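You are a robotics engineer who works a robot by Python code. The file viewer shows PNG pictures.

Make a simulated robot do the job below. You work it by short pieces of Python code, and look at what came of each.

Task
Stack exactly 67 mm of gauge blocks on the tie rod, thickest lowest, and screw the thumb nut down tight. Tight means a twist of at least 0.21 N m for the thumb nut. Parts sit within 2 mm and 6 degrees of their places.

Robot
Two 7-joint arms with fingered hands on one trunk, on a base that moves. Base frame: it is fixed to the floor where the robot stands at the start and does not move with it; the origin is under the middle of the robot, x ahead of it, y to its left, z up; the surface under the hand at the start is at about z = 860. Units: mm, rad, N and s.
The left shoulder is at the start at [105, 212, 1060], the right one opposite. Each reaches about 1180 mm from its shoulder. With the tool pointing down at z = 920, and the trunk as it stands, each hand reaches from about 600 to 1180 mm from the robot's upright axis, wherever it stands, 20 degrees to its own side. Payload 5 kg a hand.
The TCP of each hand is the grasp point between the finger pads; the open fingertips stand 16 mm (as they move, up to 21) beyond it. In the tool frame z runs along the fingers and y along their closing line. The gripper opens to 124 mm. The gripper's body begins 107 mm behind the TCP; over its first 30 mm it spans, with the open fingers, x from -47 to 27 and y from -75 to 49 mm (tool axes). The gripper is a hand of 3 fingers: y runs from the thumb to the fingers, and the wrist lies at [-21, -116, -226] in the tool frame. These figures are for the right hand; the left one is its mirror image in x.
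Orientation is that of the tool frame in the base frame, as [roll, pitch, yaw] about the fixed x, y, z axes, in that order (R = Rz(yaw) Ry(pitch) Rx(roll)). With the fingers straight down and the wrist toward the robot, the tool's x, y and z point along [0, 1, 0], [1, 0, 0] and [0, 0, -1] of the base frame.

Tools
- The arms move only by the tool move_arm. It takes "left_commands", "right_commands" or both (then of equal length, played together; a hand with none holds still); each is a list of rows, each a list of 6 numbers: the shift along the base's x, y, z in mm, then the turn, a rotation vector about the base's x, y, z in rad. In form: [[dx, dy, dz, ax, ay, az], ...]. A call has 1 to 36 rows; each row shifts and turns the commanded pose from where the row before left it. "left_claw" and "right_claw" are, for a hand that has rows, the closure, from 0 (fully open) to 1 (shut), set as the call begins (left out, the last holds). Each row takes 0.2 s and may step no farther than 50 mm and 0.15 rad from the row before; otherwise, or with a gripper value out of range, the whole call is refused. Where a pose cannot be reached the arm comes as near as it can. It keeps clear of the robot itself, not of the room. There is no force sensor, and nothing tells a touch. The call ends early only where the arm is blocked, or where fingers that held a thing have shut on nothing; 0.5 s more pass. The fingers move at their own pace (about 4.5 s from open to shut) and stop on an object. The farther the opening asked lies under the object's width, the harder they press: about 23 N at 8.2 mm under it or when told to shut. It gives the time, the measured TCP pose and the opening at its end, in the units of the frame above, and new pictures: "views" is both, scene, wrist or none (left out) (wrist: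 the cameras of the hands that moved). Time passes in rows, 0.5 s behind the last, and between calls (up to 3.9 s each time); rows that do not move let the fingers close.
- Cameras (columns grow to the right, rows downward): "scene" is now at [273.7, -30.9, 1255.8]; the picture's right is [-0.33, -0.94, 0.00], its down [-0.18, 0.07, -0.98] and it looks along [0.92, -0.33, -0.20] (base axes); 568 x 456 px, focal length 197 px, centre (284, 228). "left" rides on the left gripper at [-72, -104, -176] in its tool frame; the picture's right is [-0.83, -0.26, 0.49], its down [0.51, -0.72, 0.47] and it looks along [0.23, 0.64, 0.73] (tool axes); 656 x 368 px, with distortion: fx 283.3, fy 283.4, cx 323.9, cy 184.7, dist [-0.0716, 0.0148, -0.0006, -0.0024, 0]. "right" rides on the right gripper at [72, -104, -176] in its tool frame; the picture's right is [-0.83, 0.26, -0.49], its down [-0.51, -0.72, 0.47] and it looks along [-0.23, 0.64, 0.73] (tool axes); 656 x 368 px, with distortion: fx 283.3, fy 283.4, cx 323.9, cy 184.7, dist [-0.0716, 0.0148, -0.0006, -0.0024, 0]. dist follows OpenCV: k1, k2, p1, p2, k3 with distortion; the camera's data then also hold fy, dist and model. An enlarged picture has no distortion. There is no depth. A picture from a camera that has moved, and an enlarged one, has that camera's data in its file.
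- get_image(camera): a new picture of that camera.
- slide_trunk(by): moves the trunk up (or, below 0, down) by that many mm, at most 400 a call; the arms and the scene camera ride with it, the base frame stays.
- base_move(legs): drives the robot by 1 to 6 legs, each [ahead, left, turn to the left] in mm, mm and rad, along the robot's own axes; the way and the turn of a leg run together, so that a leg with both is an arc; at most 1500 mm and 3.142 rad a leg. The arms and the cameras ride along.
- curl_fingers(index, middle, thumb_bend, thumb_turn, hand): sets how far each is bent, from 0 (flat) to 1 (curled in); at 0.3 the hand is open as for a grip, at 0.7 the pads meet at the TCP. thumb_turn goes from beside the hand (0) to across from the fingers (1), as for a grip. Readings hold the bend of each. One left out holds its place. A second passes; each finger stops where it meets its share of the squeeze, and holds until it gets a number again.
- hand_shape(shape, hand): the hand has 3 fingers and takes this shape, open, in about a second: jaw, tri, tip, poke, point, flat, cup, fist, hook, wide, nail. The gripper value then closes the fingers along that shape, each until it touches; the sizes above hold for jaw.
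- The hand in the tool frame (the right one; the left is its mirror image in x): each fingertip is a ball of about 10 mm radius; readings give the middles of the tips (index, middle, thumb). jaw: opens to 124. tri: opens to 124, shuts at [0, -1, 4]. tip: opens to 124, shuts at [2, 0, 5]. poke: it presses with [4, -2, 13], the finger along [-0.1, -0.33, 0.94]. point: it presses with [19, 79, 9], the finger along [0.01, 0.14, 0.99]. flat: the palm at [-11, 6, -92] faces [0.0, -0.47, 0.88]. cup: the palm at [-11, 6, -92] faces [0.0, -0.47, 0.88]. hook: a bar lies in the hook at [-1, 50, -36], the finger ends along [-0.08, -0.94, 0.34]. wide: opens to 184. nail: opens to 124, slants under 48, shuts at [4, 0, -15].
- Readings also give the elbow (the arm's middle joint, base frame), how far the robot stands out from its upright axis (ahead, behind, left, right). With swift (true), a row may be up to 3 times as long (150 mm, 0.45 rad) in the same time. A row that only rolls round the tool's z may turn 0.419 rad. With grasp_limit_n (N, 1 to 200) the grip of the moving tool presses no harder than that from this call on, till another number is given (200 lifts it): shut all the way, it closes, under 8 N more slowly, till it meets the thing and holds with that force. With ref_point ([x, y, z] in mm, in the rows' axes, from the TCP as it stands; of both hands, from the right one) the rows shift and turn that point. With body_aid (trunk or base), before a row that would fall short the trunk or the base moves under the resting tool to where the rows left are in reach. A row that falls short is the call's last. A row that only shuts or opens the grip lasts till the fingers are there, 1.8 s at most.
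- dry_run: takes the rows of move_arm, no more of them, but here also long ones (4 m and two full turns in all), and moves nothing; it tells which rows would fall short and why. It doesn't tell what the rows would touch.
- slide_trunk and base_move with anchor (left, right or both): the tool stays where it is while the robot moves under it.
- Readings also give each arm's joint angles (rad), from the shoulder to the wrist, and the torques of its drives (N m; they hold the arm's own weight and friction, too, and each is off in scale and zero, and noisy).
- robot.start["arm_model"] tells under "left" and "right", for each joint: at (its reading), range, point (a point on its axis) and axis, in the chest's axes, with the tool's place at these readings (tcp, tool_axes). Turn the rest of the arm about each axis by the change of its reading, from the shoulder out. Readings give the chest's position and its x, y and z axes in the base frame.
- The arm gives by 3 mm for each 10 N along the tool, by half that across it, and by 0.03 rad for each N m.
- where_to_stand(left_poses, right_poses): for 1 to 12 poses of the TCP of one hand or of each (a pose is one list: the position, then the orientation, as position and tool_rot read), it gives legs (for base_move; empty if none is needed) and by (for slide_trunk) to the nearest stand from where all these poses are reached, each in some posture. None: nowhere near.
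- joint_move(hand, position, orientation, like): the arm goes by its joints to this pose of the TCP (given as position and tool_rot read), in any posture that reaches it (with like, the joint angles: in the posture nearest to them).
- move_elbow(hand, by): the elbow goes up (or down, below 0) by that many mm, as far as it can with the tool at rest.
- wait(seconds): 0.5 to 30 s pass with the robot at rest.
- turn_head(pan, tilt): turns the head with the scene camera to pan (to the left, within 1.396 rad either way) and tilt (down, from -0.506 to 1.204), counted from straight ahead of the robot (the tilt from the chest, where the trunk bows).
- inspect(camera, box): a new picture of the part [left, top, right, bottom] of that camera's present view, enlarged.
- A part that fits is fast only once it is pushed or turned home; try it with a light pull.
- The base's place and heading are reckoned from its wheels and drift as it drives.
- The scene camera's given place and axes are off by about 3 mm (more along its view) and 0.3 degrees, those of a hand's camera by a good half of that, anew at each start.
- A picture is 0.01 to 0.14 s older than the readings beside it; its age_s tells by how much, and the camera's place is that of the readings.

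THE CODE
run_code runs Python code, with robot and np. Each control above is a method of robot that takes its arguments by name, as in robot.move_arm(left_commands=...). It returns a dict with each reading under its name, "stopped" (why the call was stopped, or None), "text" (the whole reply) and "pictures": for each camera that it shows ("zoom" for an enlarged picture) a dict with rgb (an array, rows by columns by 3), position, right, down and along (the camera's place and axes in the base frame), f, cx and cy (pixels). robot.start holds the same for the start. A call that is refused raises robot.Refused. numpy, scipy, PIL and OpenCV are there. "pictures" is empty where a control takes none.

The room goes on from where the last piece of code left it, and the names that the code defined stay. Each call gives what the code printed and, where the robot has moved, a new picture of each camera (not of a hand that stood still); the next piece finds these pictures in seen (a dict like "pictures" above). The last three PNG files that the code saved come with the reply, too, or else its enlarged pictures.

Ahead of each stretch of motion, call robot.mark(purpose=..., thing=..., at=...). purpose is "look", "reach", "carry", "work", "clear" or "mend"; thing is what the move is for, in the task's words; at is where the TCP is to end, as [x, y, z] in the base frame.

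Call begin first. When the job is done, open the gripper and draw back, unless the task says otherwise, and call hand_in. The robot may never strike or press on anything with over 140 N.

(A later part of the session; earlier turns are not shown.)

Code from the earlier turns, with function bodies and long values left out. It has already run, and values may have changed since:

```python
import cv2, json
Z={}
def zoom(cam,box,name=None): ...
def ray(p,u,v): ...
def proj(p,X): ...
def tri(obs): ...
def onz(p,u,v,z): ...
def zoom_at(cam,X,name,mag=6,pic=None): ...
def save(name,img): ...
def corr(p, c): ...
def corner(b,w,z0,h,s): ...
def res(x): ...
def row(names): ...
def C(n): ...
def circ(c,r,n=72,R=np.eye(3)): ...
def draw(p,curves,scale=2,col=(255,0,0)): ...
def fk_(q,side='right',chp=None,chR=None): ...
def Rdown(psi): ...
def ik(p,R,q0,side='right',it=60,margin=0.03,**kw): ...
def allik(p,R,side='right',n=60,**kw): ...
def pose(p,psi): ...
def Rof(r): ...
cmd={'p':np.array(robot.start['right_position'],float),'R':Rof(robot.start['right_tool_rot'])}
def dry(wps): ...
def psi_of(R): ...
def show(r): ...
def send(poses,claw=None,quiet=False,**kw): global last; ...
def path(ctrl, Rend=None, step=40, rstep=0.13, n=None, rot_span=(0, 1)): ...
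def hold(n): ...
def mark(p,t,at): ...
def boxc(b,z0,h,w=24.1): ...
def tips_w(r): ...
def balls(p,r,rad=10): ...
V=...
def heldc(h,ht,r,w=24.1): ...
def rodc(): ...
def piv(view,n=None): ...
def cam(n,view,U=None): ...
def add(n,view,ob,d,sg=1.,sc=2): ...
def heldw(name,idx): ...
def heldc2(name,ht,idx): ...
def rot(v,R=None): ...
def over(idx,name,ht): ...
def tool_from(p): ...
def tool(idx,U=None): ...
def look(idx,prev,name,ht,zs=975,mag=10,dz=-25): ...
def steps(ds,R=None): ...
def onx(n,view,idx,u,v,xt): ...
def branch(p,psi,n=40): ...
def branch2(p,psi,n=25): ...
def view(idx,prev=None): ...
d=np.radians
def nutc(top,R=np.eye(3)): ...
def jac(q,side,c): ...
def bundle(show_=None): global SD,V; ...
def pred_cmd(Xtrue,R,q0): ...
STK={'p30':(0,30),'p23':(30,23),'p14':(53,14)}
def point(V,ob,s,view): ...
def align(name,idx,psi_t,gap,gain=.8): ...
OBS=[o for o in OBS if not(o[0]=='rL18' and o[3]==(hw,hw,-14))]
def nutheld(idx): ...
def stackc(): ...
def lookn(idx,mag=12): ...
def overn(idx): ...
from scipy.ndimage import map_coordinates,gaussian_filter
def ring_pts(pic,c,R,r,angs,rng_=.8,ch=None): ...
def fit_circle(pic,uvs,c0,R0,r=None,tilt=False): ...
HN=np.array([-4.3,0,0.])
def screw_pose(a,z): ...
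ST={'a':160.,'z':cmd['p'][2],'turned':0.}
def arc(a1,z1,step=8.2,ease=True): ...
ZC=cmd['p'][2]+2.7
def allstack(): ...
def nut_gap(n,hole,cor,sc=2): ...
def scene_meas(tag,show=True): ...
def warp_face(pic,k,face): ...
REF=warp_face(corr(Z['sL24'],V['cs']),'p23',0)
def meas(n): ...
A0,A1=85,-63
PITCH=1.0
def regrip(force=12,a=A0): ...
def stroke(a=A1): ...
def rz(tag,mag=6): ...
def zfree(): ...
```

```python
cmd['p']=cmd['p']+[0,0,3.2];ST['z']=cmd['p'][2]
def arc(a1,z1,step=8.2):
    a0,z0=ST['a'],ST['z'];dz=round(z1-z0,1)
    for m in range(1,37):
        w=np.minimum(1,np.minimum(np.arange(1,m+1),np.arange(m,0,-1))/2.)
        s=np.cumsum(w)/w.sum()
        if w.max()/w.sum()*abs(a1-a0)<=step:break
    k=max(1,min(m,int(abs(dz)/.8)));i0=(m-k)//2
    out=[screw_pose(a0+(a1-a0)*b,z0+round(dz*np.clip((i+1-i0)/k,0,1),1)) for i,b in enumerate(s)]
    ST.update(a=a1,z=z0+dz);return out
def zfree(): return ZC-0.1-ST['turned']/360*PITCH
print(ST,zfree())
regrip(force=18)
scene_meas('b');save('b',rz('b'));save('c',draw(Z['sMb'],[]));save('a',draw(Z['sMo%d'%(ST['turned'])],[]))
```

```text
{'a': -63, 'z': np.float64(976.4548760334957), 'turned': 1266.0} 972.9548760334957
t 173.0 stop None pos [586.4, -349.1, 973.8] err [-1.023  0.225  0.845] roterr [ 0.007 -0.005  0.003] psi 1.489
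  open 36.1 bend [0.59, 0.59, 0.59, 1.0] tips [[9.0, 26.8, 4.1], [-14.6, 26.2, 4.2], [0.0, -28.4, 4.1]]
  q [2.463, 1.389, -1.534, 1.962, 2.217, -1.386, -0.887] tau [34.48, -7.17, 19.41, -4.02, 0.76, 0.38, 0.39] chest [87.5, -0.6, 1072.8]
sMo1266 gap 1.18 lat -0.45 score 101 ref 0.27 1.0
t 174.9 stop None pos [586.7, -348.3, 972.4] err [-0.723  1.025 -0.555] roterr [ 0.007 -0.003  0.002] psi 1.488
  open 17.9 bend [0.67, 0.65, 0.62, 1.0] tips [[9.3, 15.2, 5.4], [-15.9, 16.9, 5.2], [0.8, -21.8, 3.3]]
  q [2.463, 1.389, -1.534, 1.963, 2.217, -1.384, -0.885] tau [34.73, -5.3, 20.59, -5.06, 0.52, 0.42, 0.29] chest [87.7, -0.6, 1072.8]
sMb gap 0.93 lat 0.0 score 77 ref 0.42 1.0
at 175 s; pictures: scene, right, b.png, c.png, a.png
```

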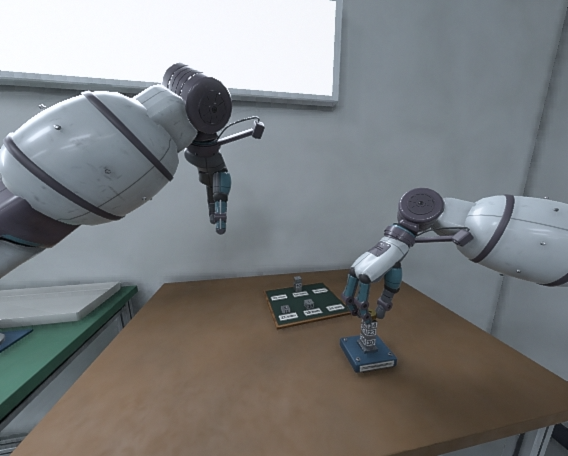

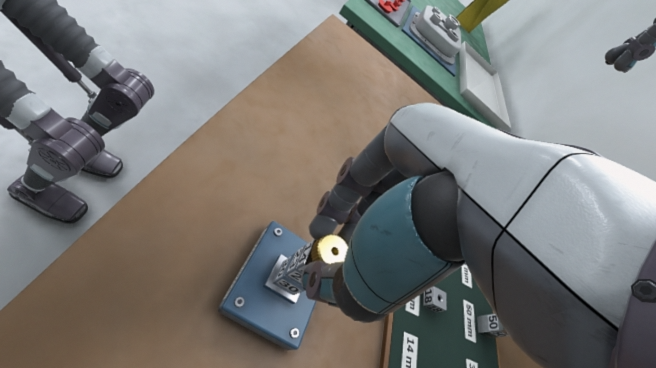

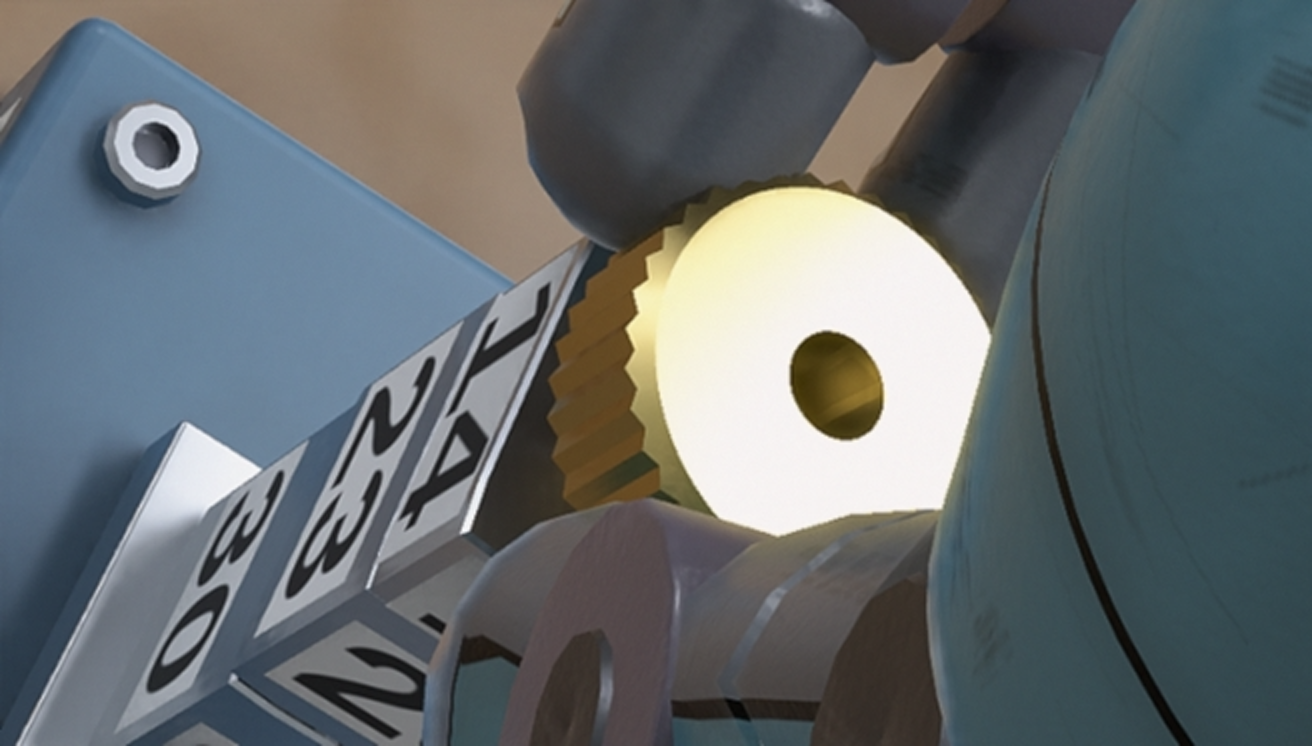

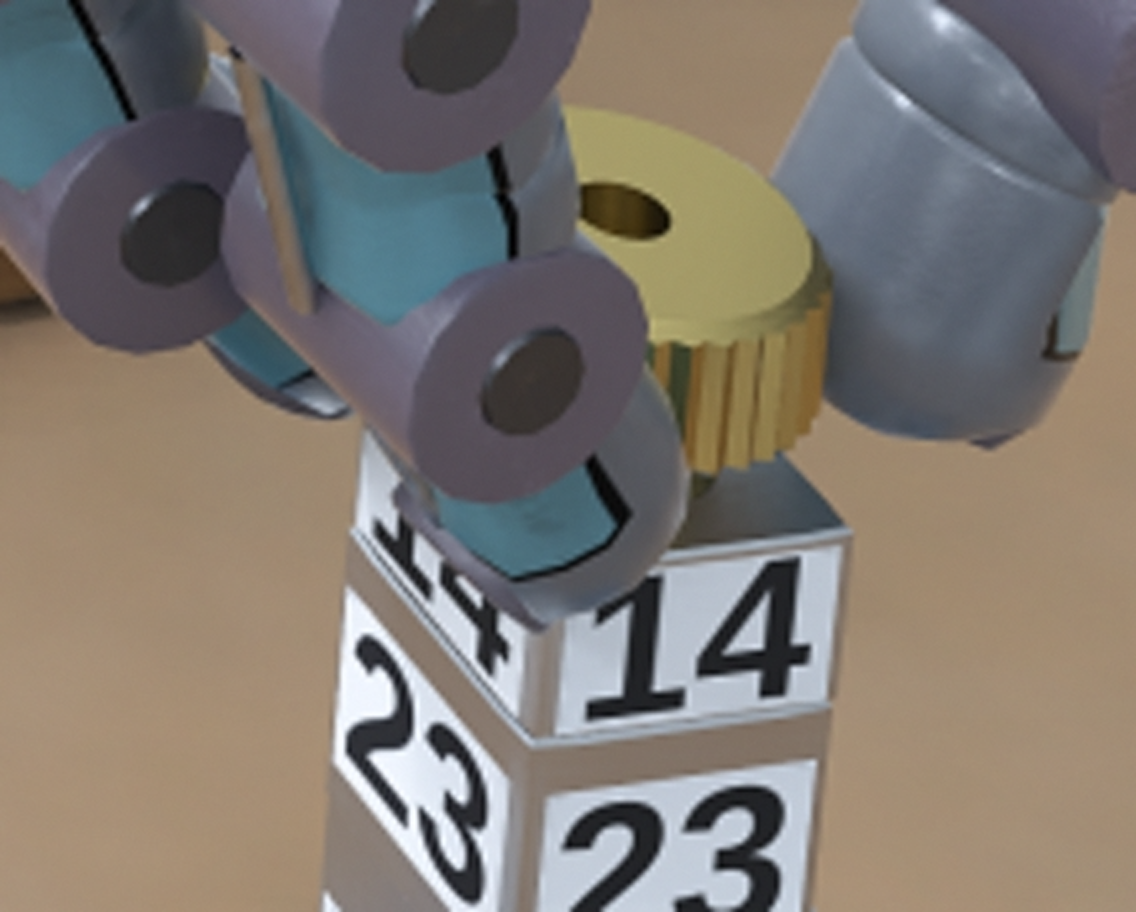

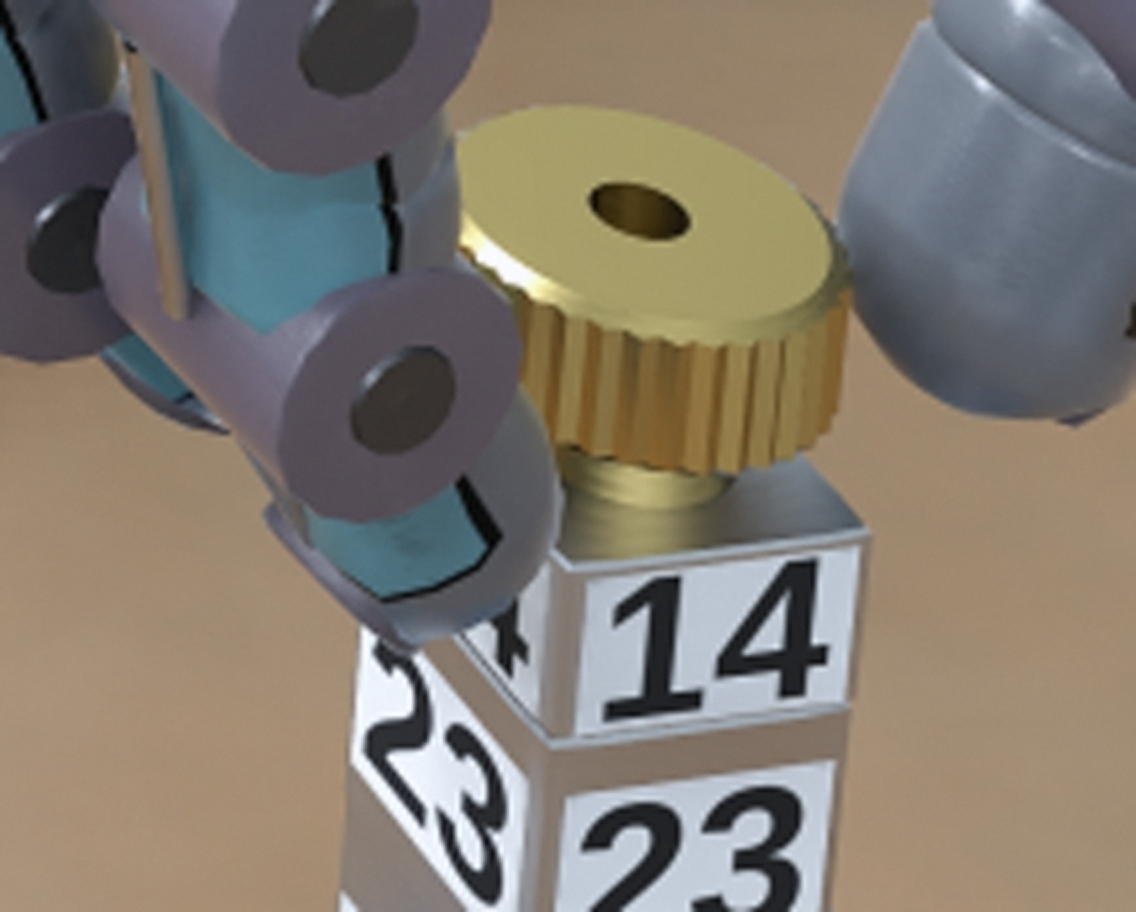

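```python
PITCH=0.;ZF=ST['z']+0.4
def zfree(): return ZF
stroke()
scene_meas('b');save('b',rz('b'));save('c',draw(Z['sMb'],[]))
```

```text
t 179.3 stop None pos [596.4, -349.3, 973.8] err [ 0.969 -1.514  0.845] roterr [ 0.001 -0.01  -0.   ] psi -1.098
  open 15.1 bend [0.67, 0.65, 0.63, 1.0] tips [[9.7, 14.4, 5.0], [-15.2, 16.7, 6.5], [0.2, -22.1, 3.4]]
  q [2.707, 1.166, -1.752, 2.3, 1.325, -2.005, 2.08] tau [37.72, -10.37, 18.72, -5.45, -1.0, -0.6, 0.31] chest [89.7, -0.3, 1071.1]
turned 1414.0
sMb gap 0.57 lat 0.0 score 40 ref 0.24 0.97
at 179 s; pictures: scene, right, rMb.png, b.png, c.png
```

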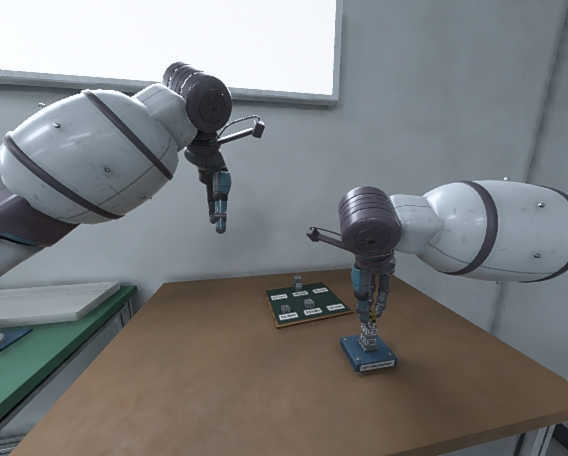

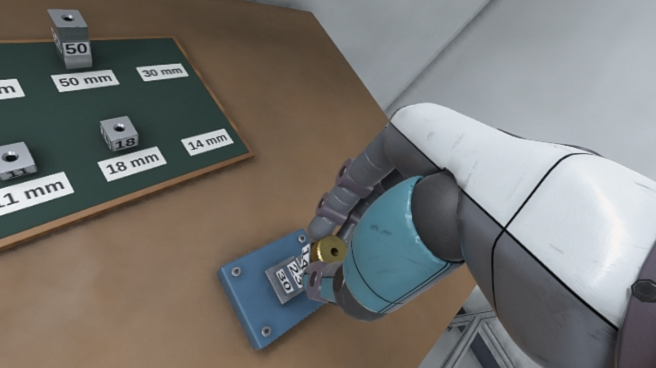

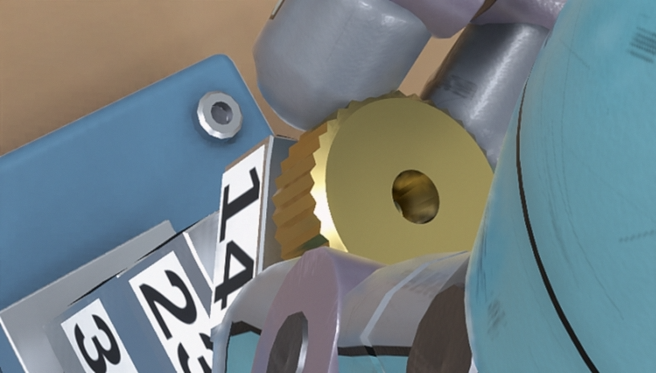

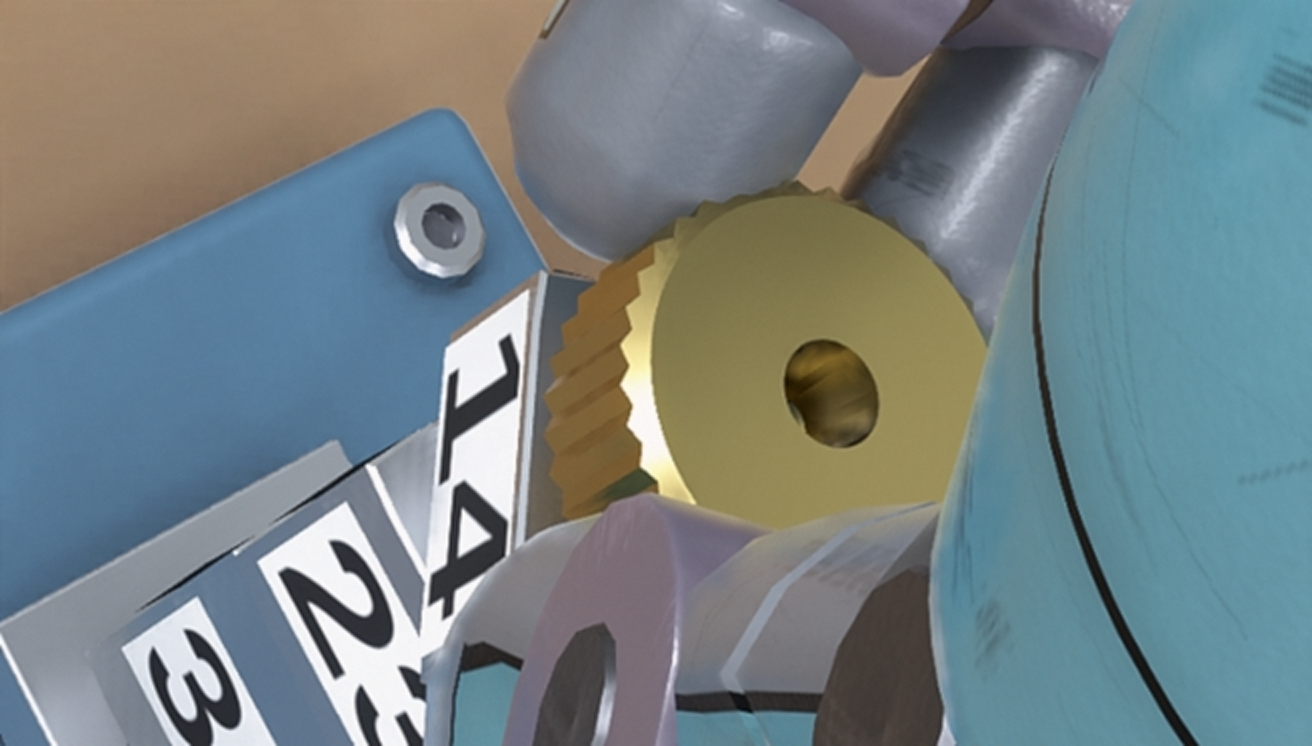

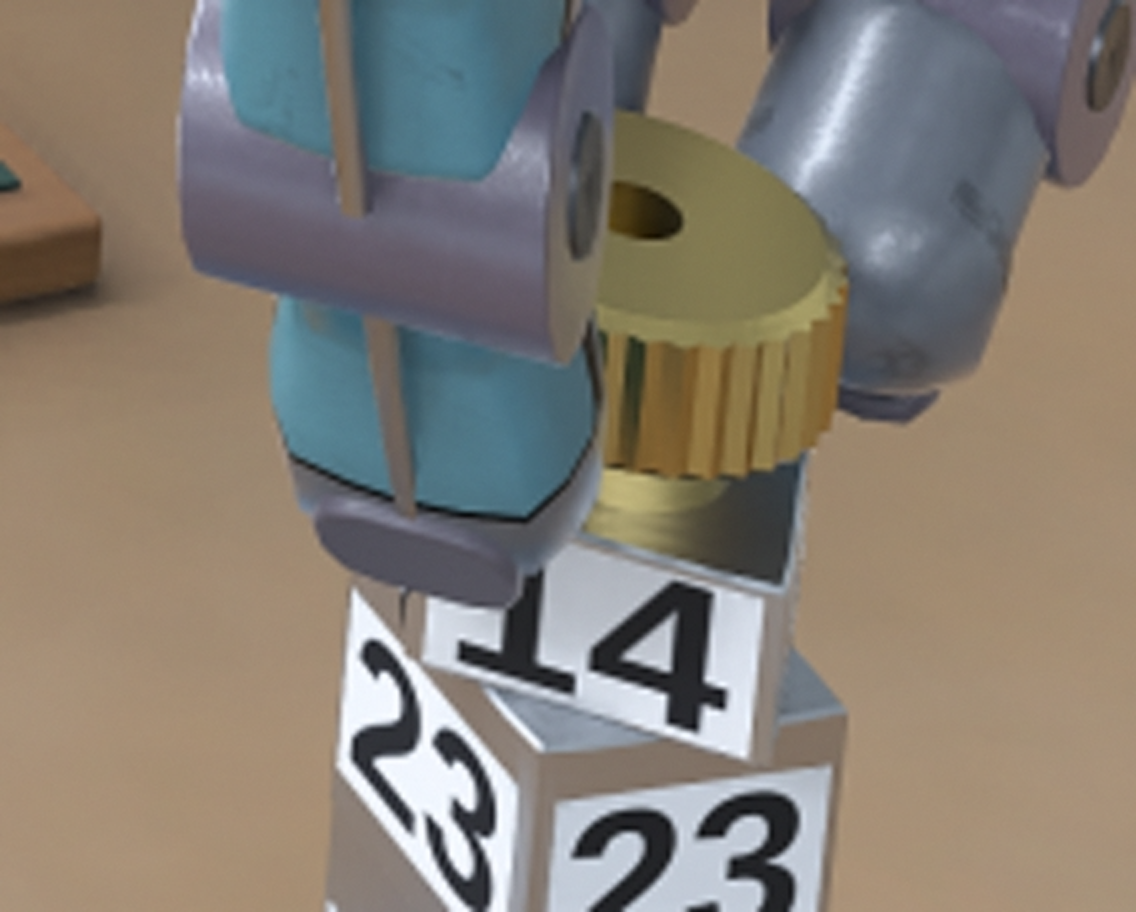

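```python
view('32','18')
zoom_at('scene',[591,-350,958],'sQ',mag=30);zoom_at('right',[591,-350,955],'rQ',mag=6)
pic=corr(Z['sMo674'],V['cs']);zt=V['rod'][4]+67
top=np.array([V['rod'][0]-.21,V['rod'][1]-.21,zt+18+2.92])
save('a',draw(pic,nutc(top)+boxc(V['p14'],zt-14,14),scale=3)[200:1200,400:1400])
save('b',draw(cam('sQ','s32'),[],scale=3)[200:1200,400:1400]);save('c',draw(cam('rQ','r32'),[]))
```

```text
tool by cam [ 596.915 -348.216  975.04 ] minus cmd [ 1.484 -0.43   2.085]
at 179 s; pictures: a.png, b.png, c.png
```

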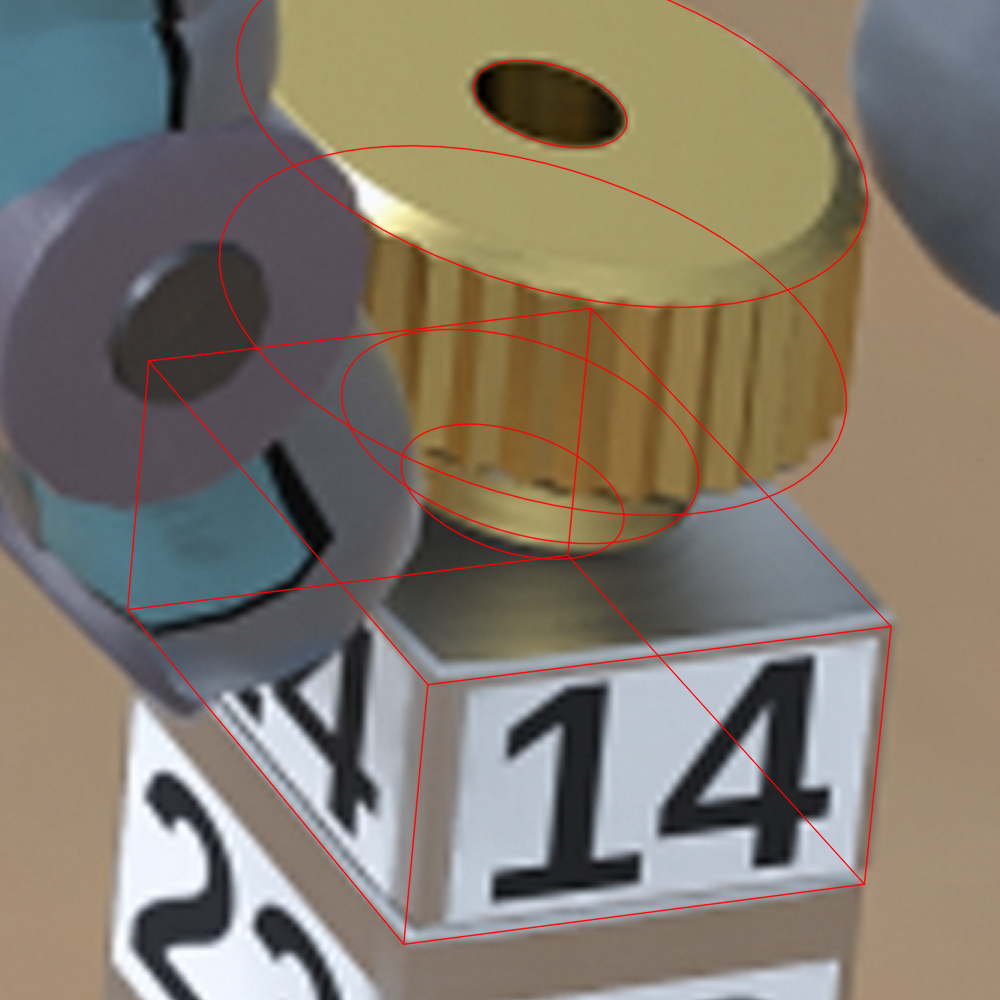

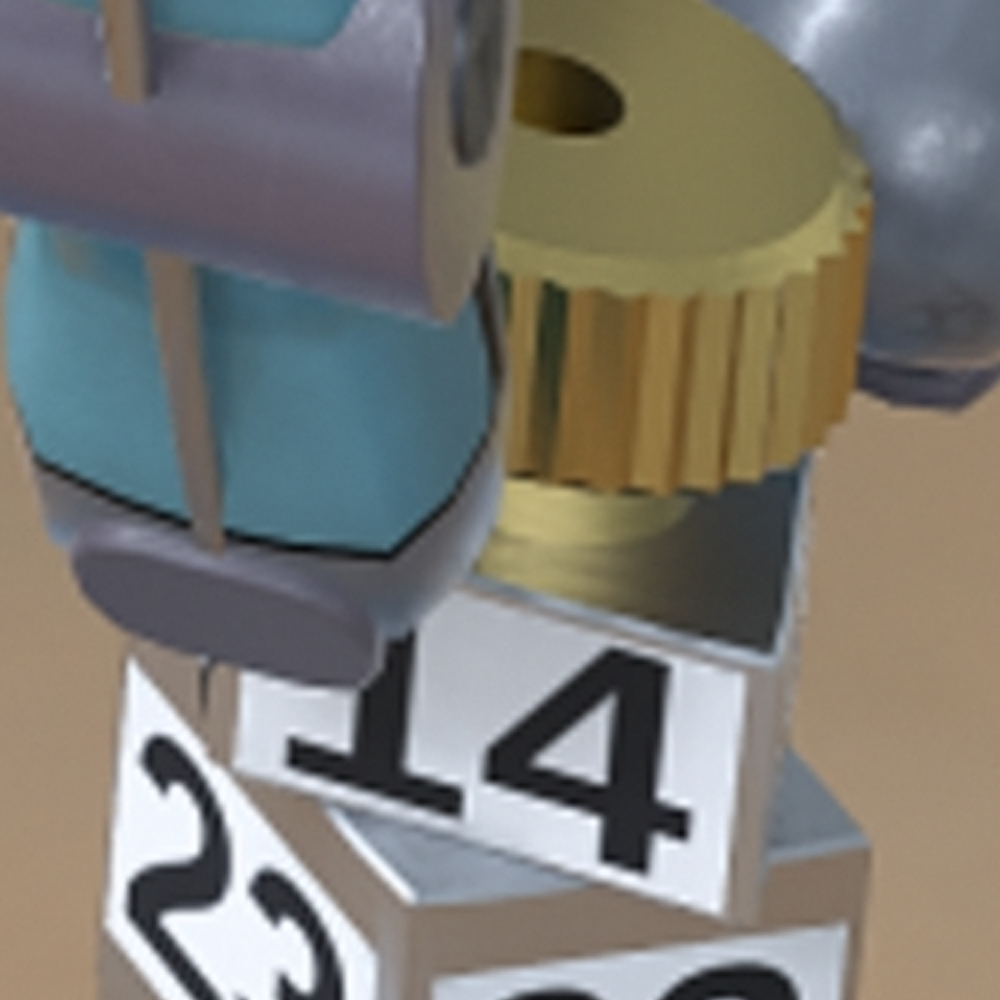

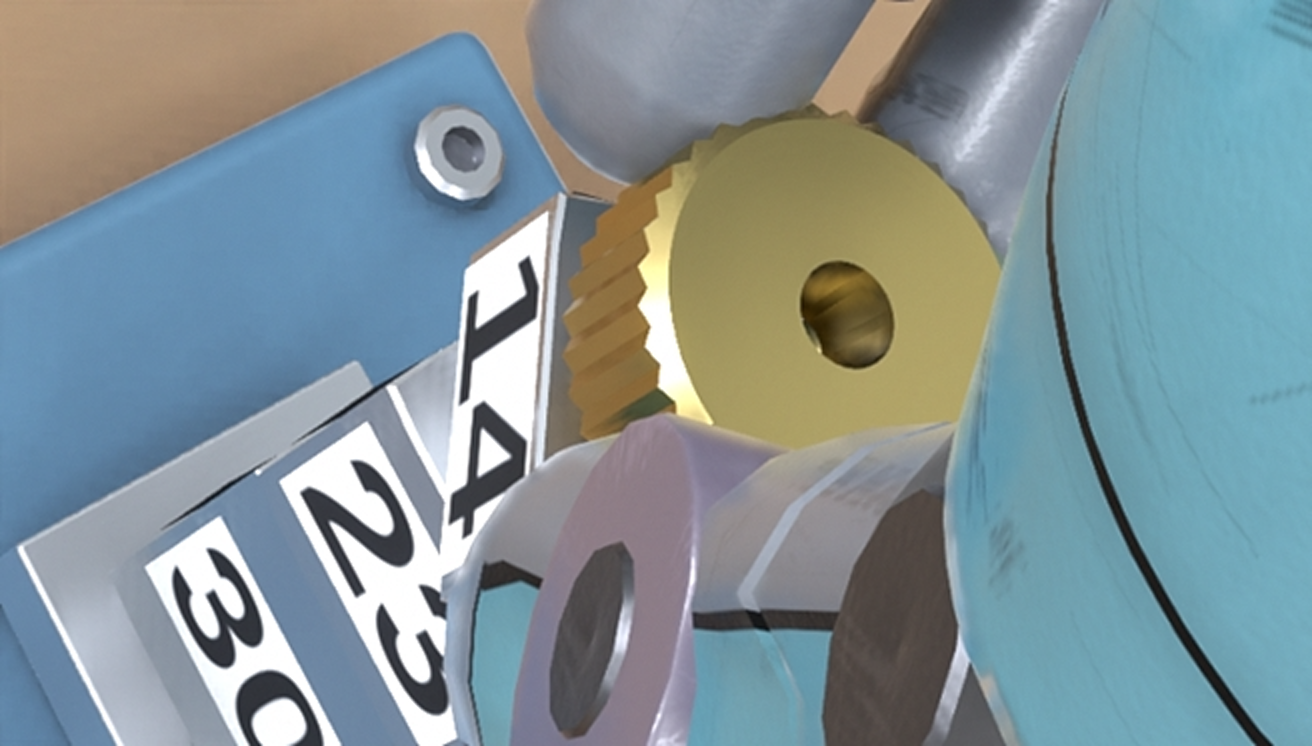

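```python
STK['q14']=(53,14);V['q14']=V['p14']+[0,0,d(-37)]
add('rQ','r32','plat',{(1,1,0):(19,548),(1,-1,0):(359,361)})
add('rQ','r32','p23',{(1,1,1):(389,385)},1.2)
add('rQ','r32','p30',{(1,1,1):(256,471)},1.5)
add('rQ','r32','q14',{(1,-1,1):(561,191),(1,-1,0):(467,258),(1,1,0):(442,578)},1.3)
V['nt32']=np.array([*V['rod'][:2],V['rod'][4]+85.6])
add('rQ','r32','nt32',{None:(847,314.5)})
add('sQ','s32','nt32',{None:(548+400,91+200)},1.5,sc=3)
add('sQ','s32','p23',{(-1,1,1):(411+400,905+200),(-1,-1,1):(870+400,846+200)},1.2,sc=3)
add('sQ','s32','q14',{(-1,-1,1):(780+400,666+200),(-1,-1,0):(757+400,925+200)},1.2,sc=3)
bundle(['rod','p23','q14','nt32','vr32'])
p,R=tool('32');print(R.T@(V['nt32']-p),R.T@(np.array([*V['rod'][:2],V['rod'][4]+67])-p),R[:,2],np.degrees(V['q14'][2]-V['p23'][2]))
for xt in(-13,-16,-19):
    X=onx('sQ','s32','32',(930+400)*2/3,(408+200)*2/3,xt);print('mid nail',X,(p+R@X)[2]-V['rod'][4]-67)
```

```text
rms 2.159532743714643 prior chi2 291.53165933417205
  big ('l23', 'l0', '23', (1, 1, 0), 193, 215, 2.5) [-0.394  2.765]
  big ('r23', 'r0', '23', (1, -1, 0), 393, 263, 2.5) [-1.181  3.14 ]
  big ('s_fix', 's0', 'plat', (1, -1, 0), 284, 208, 1.3) [-3.2    0.597]
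  big ('rL18', 'r18', 'plat', (-1, 1, 0), 181.5, 173.5, 1.0) [-0.294 -3.211]
  big ('rL18', 'r18', 'plat', (-1, -1, 0), 129.0, 316.5, 1.0) [-1.771 -3.421]
  big ('rL18', 'r18', 'p23', (-1, -1, 1), 254.5, 245.0, 1.2) [3.747 4.309]
  big ('sL18', 's18', 'p23', (-1, 1, 1), 266.0, 342.0, 1.2) [5.118 0.547]
  big ('sL25', 's25', 'p14', (-1, -1, 1), 393.5, 312.5, 1.2) [-2.71   0.495]
  big ('rQ', 'r32', 'plat', (1, 1, 0), 9.5, 274.0, 1.0) [ 5.552 -1.453]
  big ('rQ', 'r32', 'plat', (1, -1, 0), 179.5, 180.5, 1.0) [-1.314 -3.329]
  big ('rQ', 'r32', 'p23', (1, 1, 1), 194.5, 192.5, 1.2) [ -3.003 -11.413]
  big ('rQ', 'r32', 'p30', (1, 1, 1), 128.0, 235.5, 1.5) [ 1.951 -3.801]
  big ('rQ', 'r32', 'q14', (1, -1, 1), 280.5, 95.5, 1.3) [ 8.467 11.519]
  big ('rQ', 'r32', 'q14', (1, -1, 0), 233.5, 129.0, 1.3) [10.848 12.3  ]
  big ('rQ', 'r32', 'q14', (1, 1, 0), 221.0, 289.0, 1.3) [-27.985   0.375]
  big ('rQ', 'r32', 'nt32', None, 423.5, 157.25, 1.0) [ 4.719 -2.204]
  big ('sQ', 's32', 'nt32', None, 316.0, 97.0, 1.5) [-7.163  5.194]
  big ('sQ', 's32', 'p23', (-1, 1, 1), 270.3333333333333, 368.3333333333333, 1.2) [ 0.714 15.854]
  big ('sQ', 's32', 'p23', (-1, -1, 1), 423.3333333333333, 348.6666666666667, 1.2) [-7.156 10.485]
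  big ('sQ', 's32', 'q14', (-1, -1, 1), 393.3333333333333, 288.6666666666667, 1.2) [  8.34  -18.517]
  big ('sQ', 's32', 'q14', (-1, -1, 0), 385.6666666666667, 375.0, 1.2) [  6.593 -17.859]
rod [ 591.321 -352.452   -0.166   34.008  892.211  972.009] [0.665 0.74  0.003 0.083 1.51  1.476] 
p23 [ 592.11  -353.278   -0.102] [0.646 0.751 0.006] 
q14 [ 588.    -346.853    0.383] [0.645 0.758 0.008] 
nt32 [ 588.797 -348.609  983.005] [0.642 0.78  1.528] 
vr32 [-1.466  1.446  3.821 -0.007 -0.02  -0.014] [0.724 0.935 1.088 0.002 0.003 0.003] [ 1.068 -1.497  1.559 -0.002 -0.015 -0.007]
[-6.694 -1.216 -4.304] [-6.611  2.883 19.581] [ 0.027 -0.009 -1.   ] 27.761948388440373
mid nail [-13.     47.025  34.218] -13.900461840030289
mid nail [-16.     35.875  26.565] -6.527736641602132
mid nail [-19.     24.724  18.913] 0.8449885568260243
at 179 s; pictures: none, as the robot has not moved
```

```python
OBS=[o for o in OBS if not(o[0]=='rQ' and o[2]=='q14')]
add('rQ','r32','q14',{(1,1,1):(561,191),(1,1,0):(467,258),(-1,1,0):(442,578)},1.3)
V['q14']=np.array([590.7,-349.5,d(-47)])
bundle(['rod']);bundle(['rod','p23','q14','nt32','vr32'])
p,R=tool('32');print(R.T@(V['nt32']-p),R.T@(np.array([*V['rod'][:2],V['rod'][4]+67])-p),R[:,2],np.degrees(V['q14'][2]-V['p23'][2]))
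for xt in(-16,-19,-20,-21,-22):
    X=onx('sQ','s32','32',(930+400)*2/3,(408+200)*2/3,xt);print('mid nail',X,(p+R@X)[2]-V['rod'][4]-67)
save('b',draw(cam('sQ','s32'),nutc(V['nt32'])+boxc(V['q14'],V['rod'][4]+53,14),scale=3)[200:1200,400:1400])
```

```text
rms 0.6009466436532878 prior chi2 42.05997360374707
  big ('r23', 'r0', '23', (1, -1, 0), 393, 263, 2.5) [-0.853  2.723]
  big ('rQ', 'r32', 'q14', (-1, 1, 0), 221.0, 289.0, 1.3) [-0.248  3.671]
rod [ 590.499 -349.582   -0.168   34.038  891.384  970.709] [0.668 0.742 0.003 0.083 1.509 1.476] 
rms 0.6009466436430262 prior chi2 42.05991218197623
  big ('r23', 'r0', '23', (1, -1, 0), 393, 263, 2.5) [-0.853  2.723]
  big ('rQ', 'r32', 'q14', (-1, 1, 0), 221.0, 289.0, 1.3) [-0.248  3.671]
rod [ 590.499 -349.582   -0.168   34.038  891.384  970.709] [0.668 0.742 0.003 0.083 1.509 1.476] 
p23 [ 590.331 -349.695   -0.171] [0.648 0.752 0.006] 
q14 [ 590.626 -350.769   -0.838] [0.644 0.755 0.007] 
nt32 [ 590.425 -349.784  977.503] [0.644 0.779 1.531] 
vr32 [-1.304  1.089  1.119  0.001  0.    -0.   ] [0.726 0.932 1.093 0.002 0.003 0.003] [-0.416  0.105  0.034  0.002 -0.    -0.001]
[-5.82   0.005 -1.376] [-5.766 -0.201 17.743] [ 0.006 -0.    -1.   ] -38.21814215735743
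mid nail [-16.     28.641  25.966] -8.188431576520657
mid nail [-19.     17.445  18.439] -0.7126874766826177
mid nail [-20.     13.713  15.93 ] 1.7792272232633195
mid nail [-21.      9.981  13.421] 4.271141923209257
mid nail [-22.      6.249  10.911] 6.7630566231553075
at 179 s; pictures: b.png
```

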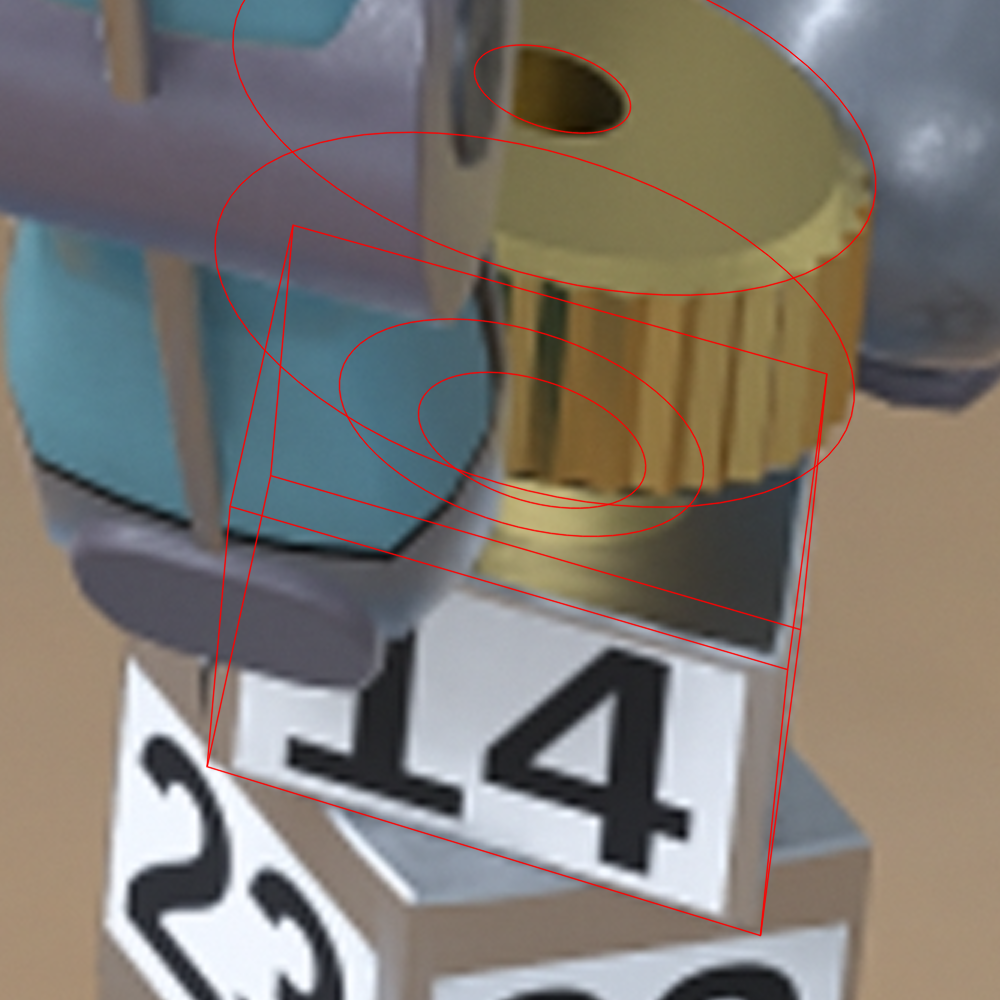

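```python
HBk=np.array([-1.8,-.8,0])
def block_pose(a,z):
    p,R=screw_pose(a,z);return p+Rdown(d(a))@(HN-HBk),R
ZB=round(ST['z']-16.6,1)
gp,gR=block_pose(-48,ZB)
mark('mend','14 mm gauge block',gp)
r=send(hold(1),claw=0.66)
r=send(path([gp],gR,n=5))
view('33','32')
zoom_at('scene',[591,-350,958],'sQ3',mag=12);zoom_at('right',[591,-350,955],'rQ3',mag=4.5)
save('a',draw(Z['sQ3'],[]));save('b',draw(Z['rQ3'],[]))
```

```text
t 180.7 stop None pos [596.2, -348.0, 973.8] err [ 0.769 -0.214  0.845] roterr [ 0.003 -0.004  0.002] psi -1.096
  open 42.9 bend [0.56, 0.56, 0.56, 1.0] tips [[8.7, 31.6, 4.4], [-15.0, 31.4, 5.0], [0.3, -32.8, 4.3]]
  q [2.707, 1.166, -1.751, 2.299, 1.33, -2.007, 2.077] tau [37.56, -9.59, 17.36, -6.36, -1.6, -0.32, 0.39] chest [89.4, -0.4, 1071.2]
t 182.0 stop None pos [594.3, -348.3, 957.2] err [0.827 0.854 0.8  ] roterr [-0.004  0.001  0.003] psi -0.833
  open 42.3 bend [0.56, 0.56, 0.57, 1.0] tips [[8.7, 31.6, 4.4], [-15.0, 31.4, 5.0], [0.6, -32.2, 3.9]]
  q [2.679, 1.248, -1.74, 2.358, 1.232, -1.866, 1.819] tau [34.4, -9.9, 17.21, -5.09, -1.77, -0.13, 0.37] chest [89.4, -0.4, 1071.2]
tool by cam [ 594.389 -348.001  955.875] minus cmd [ 0.916  1.153 -0.525]
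at 182 s; pictures: scene, right, a.png, b.png
```

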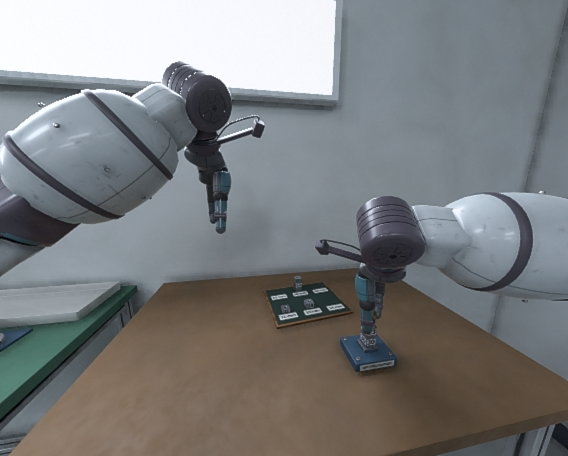

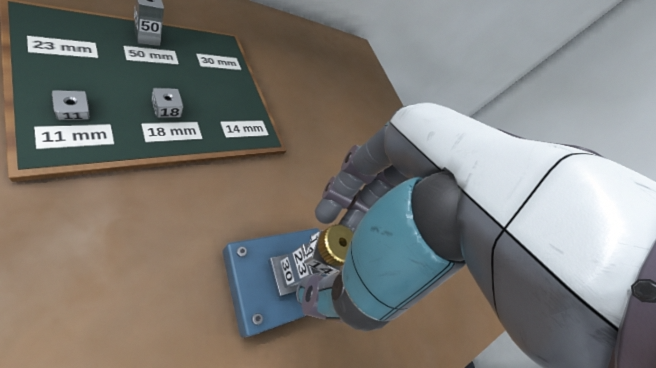

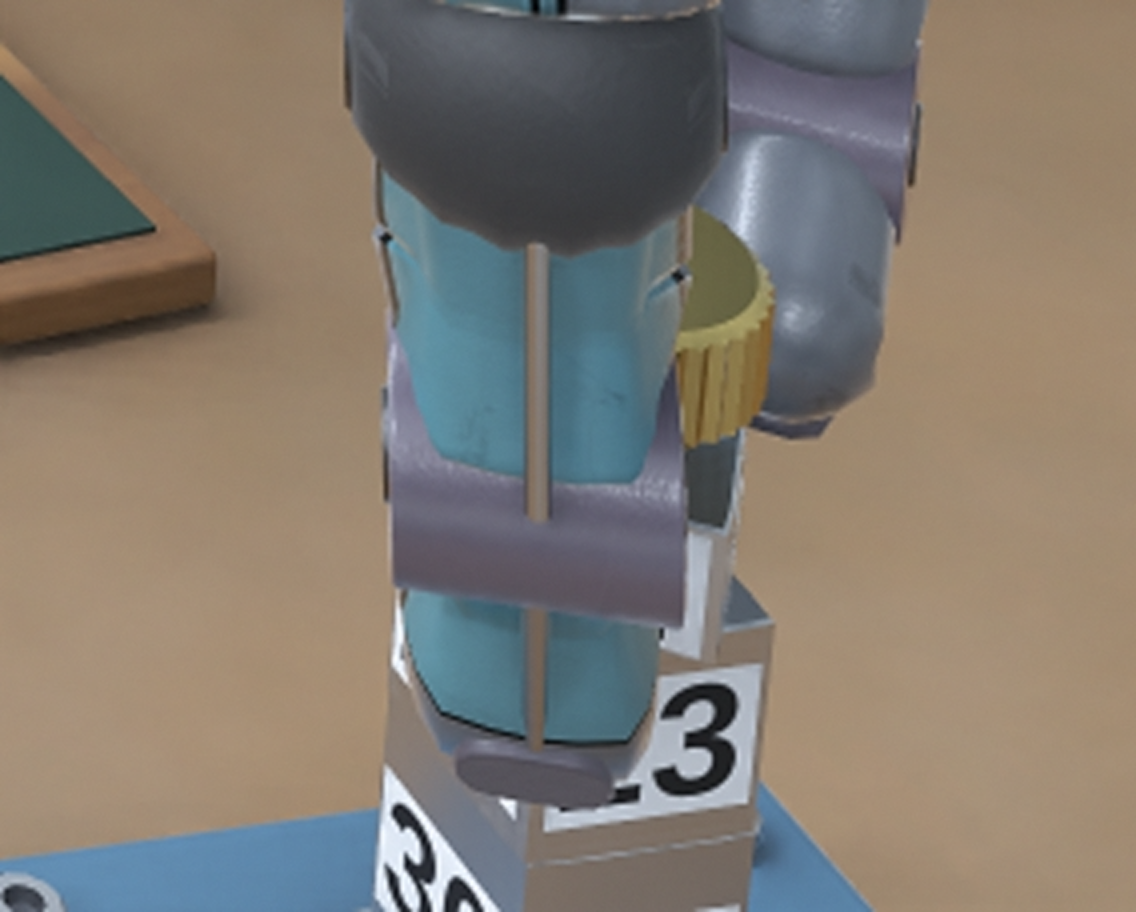

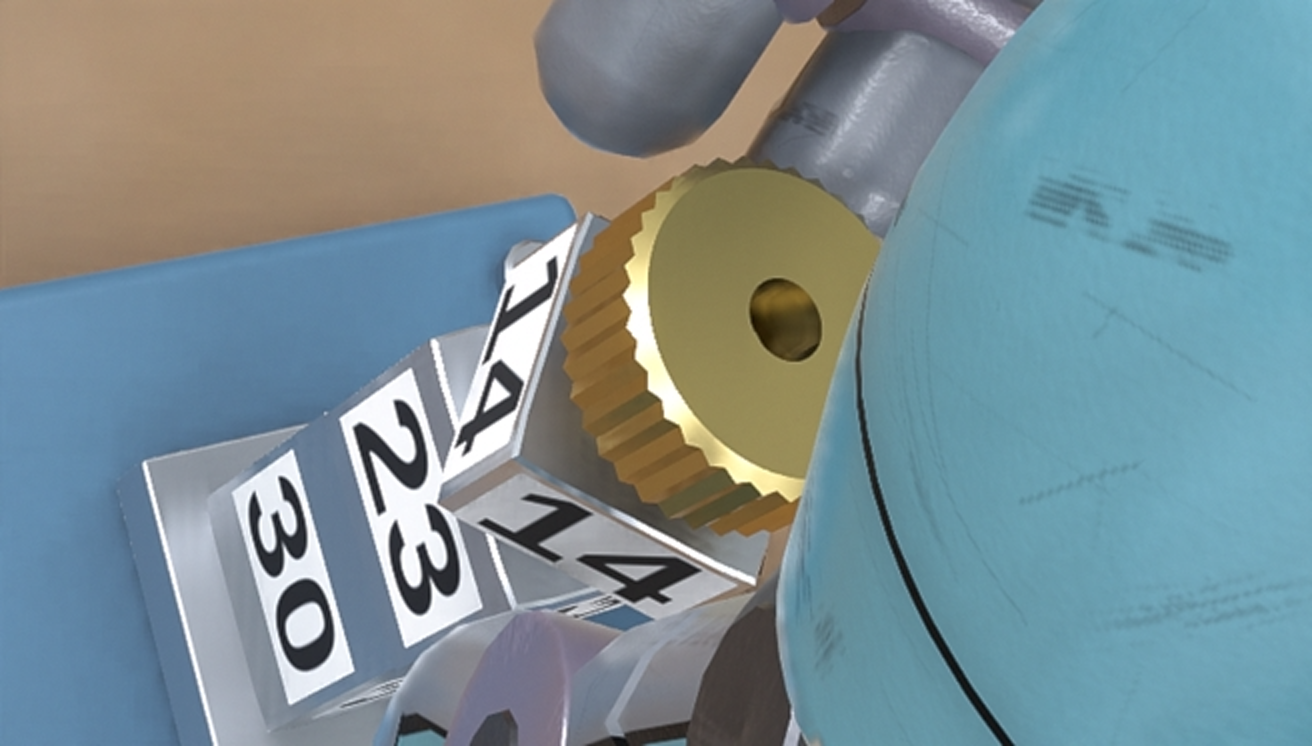

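```python
OBS=[o for o in OBS if not(o[0]=='rQ' and o[2]=='q14' and o[3]==(-1,1,0))]
STK['u14']=(53,14);V['u14']=V['q14'].copy()
add('rQ3','r33','u14',{(1,1,1):(587,211),(-1,1,1):(512,458),(-1,-1,1):(757,586),(-1,1,0):(438,505)},1.2)
add('rQ3','r33','p23',{(1,1,1):(430,339),(-1,1,1):(511,611)},1.2)
add('rQ3','r33','plat',{(1,1,0):(142,461)})
add('rQ3','r33','nt32',{None:(785.5,320)})
add('sQ3','s33','p23',{(-1,-1,1):(775,622)},1.2)
add('sQ3','s33','u14',{(-1,-1,1):(729,534)},1.2)
bundle(['rod','p23','u14','nt32','vr33'])
p,R=tool('33');print(R.T@(V['nt32']-p),R.T@(np.array([*V['u14'][:2],V['rod'][4]+67])-p),R[:,2],np.degrees([V['u14'][2],psi_of(R),V['p23'][2]]))
```

```text
rms 0.5676356605356723 prior chi2 44.146423244107666
  big ('r23', 'r0', '23', (1, -1, 0), 393, 263, 2.5) [-0.766  2.741]
rod [ 590.645 -348.947   -0.168   34.005  891.691  970.934] [0.658 0.71  0.003 0.082 1.502 1.47 ] 
p23 [ 590.424 -348.962   -0.169] [0.636 0.716 0.006] 
u14 [ 590.526 -349.555   -0.818] [0.639 0.728 0.008] 
nt32 [ 590.801 -349.071  977.319] [0.629 0.744 1.523] 
vr33 [-1.917 -0.383  1.763  0.003 -0.    -0.   ] [0.68  0.89  1.035 0.002 0.003 0.003] [-0.623  0.5    0.309  0.002 -0.    -0.   ]
[ -1.758  -0.577 -19.678] [-2.231 -0.441 -1.047] [-0.001 -0.003 -1.   ] [-46.86  -47.726  -9.693]
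at 182 s; pictures: none, as the robot has not moved
```

```python
ZB+=1.5
r=send(steps([[0,0,1.5]]),claw=1.0,grasp_limit_n=8)
r=send(hold(1),claw=1.0)
a_end=-48+37.6
ps=[block_pose(-48+(a_end+48)*s,ZB) for s in (.1,.3,.5,.7,.9,1)]
mark('mend','14 mm gauge block',ps[-1][0])
if 17<r['right_opening']<27:
    r=send(ps)
view('34','33')
zoom_at('scene',[591,-350,958],'sQ4',mag=12);zoom_at('right',[591,-350,950],'rQ4',mag=4.5)
save('a',draw(Z['sQ4'],[]));save('b',draw(Z['rQ4'],[]))
```

```text
t 182.7 stop None pos [592.4, -348.2, 959.0] err [-1.073  0.954  1.1  ] roterr [ 0.001 -0.001  0.002] psi -0.834
  open 30.8 bend [0.6, 0.61, 0.6, 1.0] tips [[8.6, 25.5, 5.3], [-14.5, 24.2, 5.2], [-0.5, -25.3, 4.2]]
  q [2.681, 1.248, -1.738, 2.356, 1.236, -1.866, 1.82] tau [34.38, -10.4, 16.76, -5.82, -1.8, -0.19, 0.45] chest [89.4, -0.4, 1071.2]
t 183.4 stop None pos [592.9, -348.6, 959.3] err [-0.573  0.554  1.4  ] roterr [-0.    -0.002  0.   ] psi -0.836
  open 18.2 bend [0.63, 0.63, 0.63, 1.0] tips [[9.7, 18.9, 6.4], [-14.8, 19.8, 4.8], [0.5, -23.1, 4.6]]
  q [2.681, 1.248, -1.738, 2.356, 1.234, -1.866, 1.819] tau [32.71, -10.3, 16.01, -4.79, -1.12, -0.1, 0.32] chest [89.5, -0.5, 1071.2]
t 185.1 stop None pos [593.1, -347.3, 959.3] err [0.388 0.872 1.4  ] roterr [ 0.002  0.004 -0.002] psi -0.182
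  open 18.8 bend [0.64, 0.64, 0.64, 1.0] tips [[7.1, 19.0, 5.2], [-15.5, 18.0, 4.7], [0.8, -21.1, 3.3]]
  q [2.637, 1.436, -1.662, 2.37, 1.26, -1.468, 1.112] tau [29.56, -12.06, 19.75, -6.45, -2.02, 0.5, 0.3] chest [89.5, -0.4, 1071.2]
tool by cam [ 592.832 -348.468  959.254] minus cmd [ 0.12  -0.296  1.354]
at 185 s; pictures: scene, right, a.png, b.png
```

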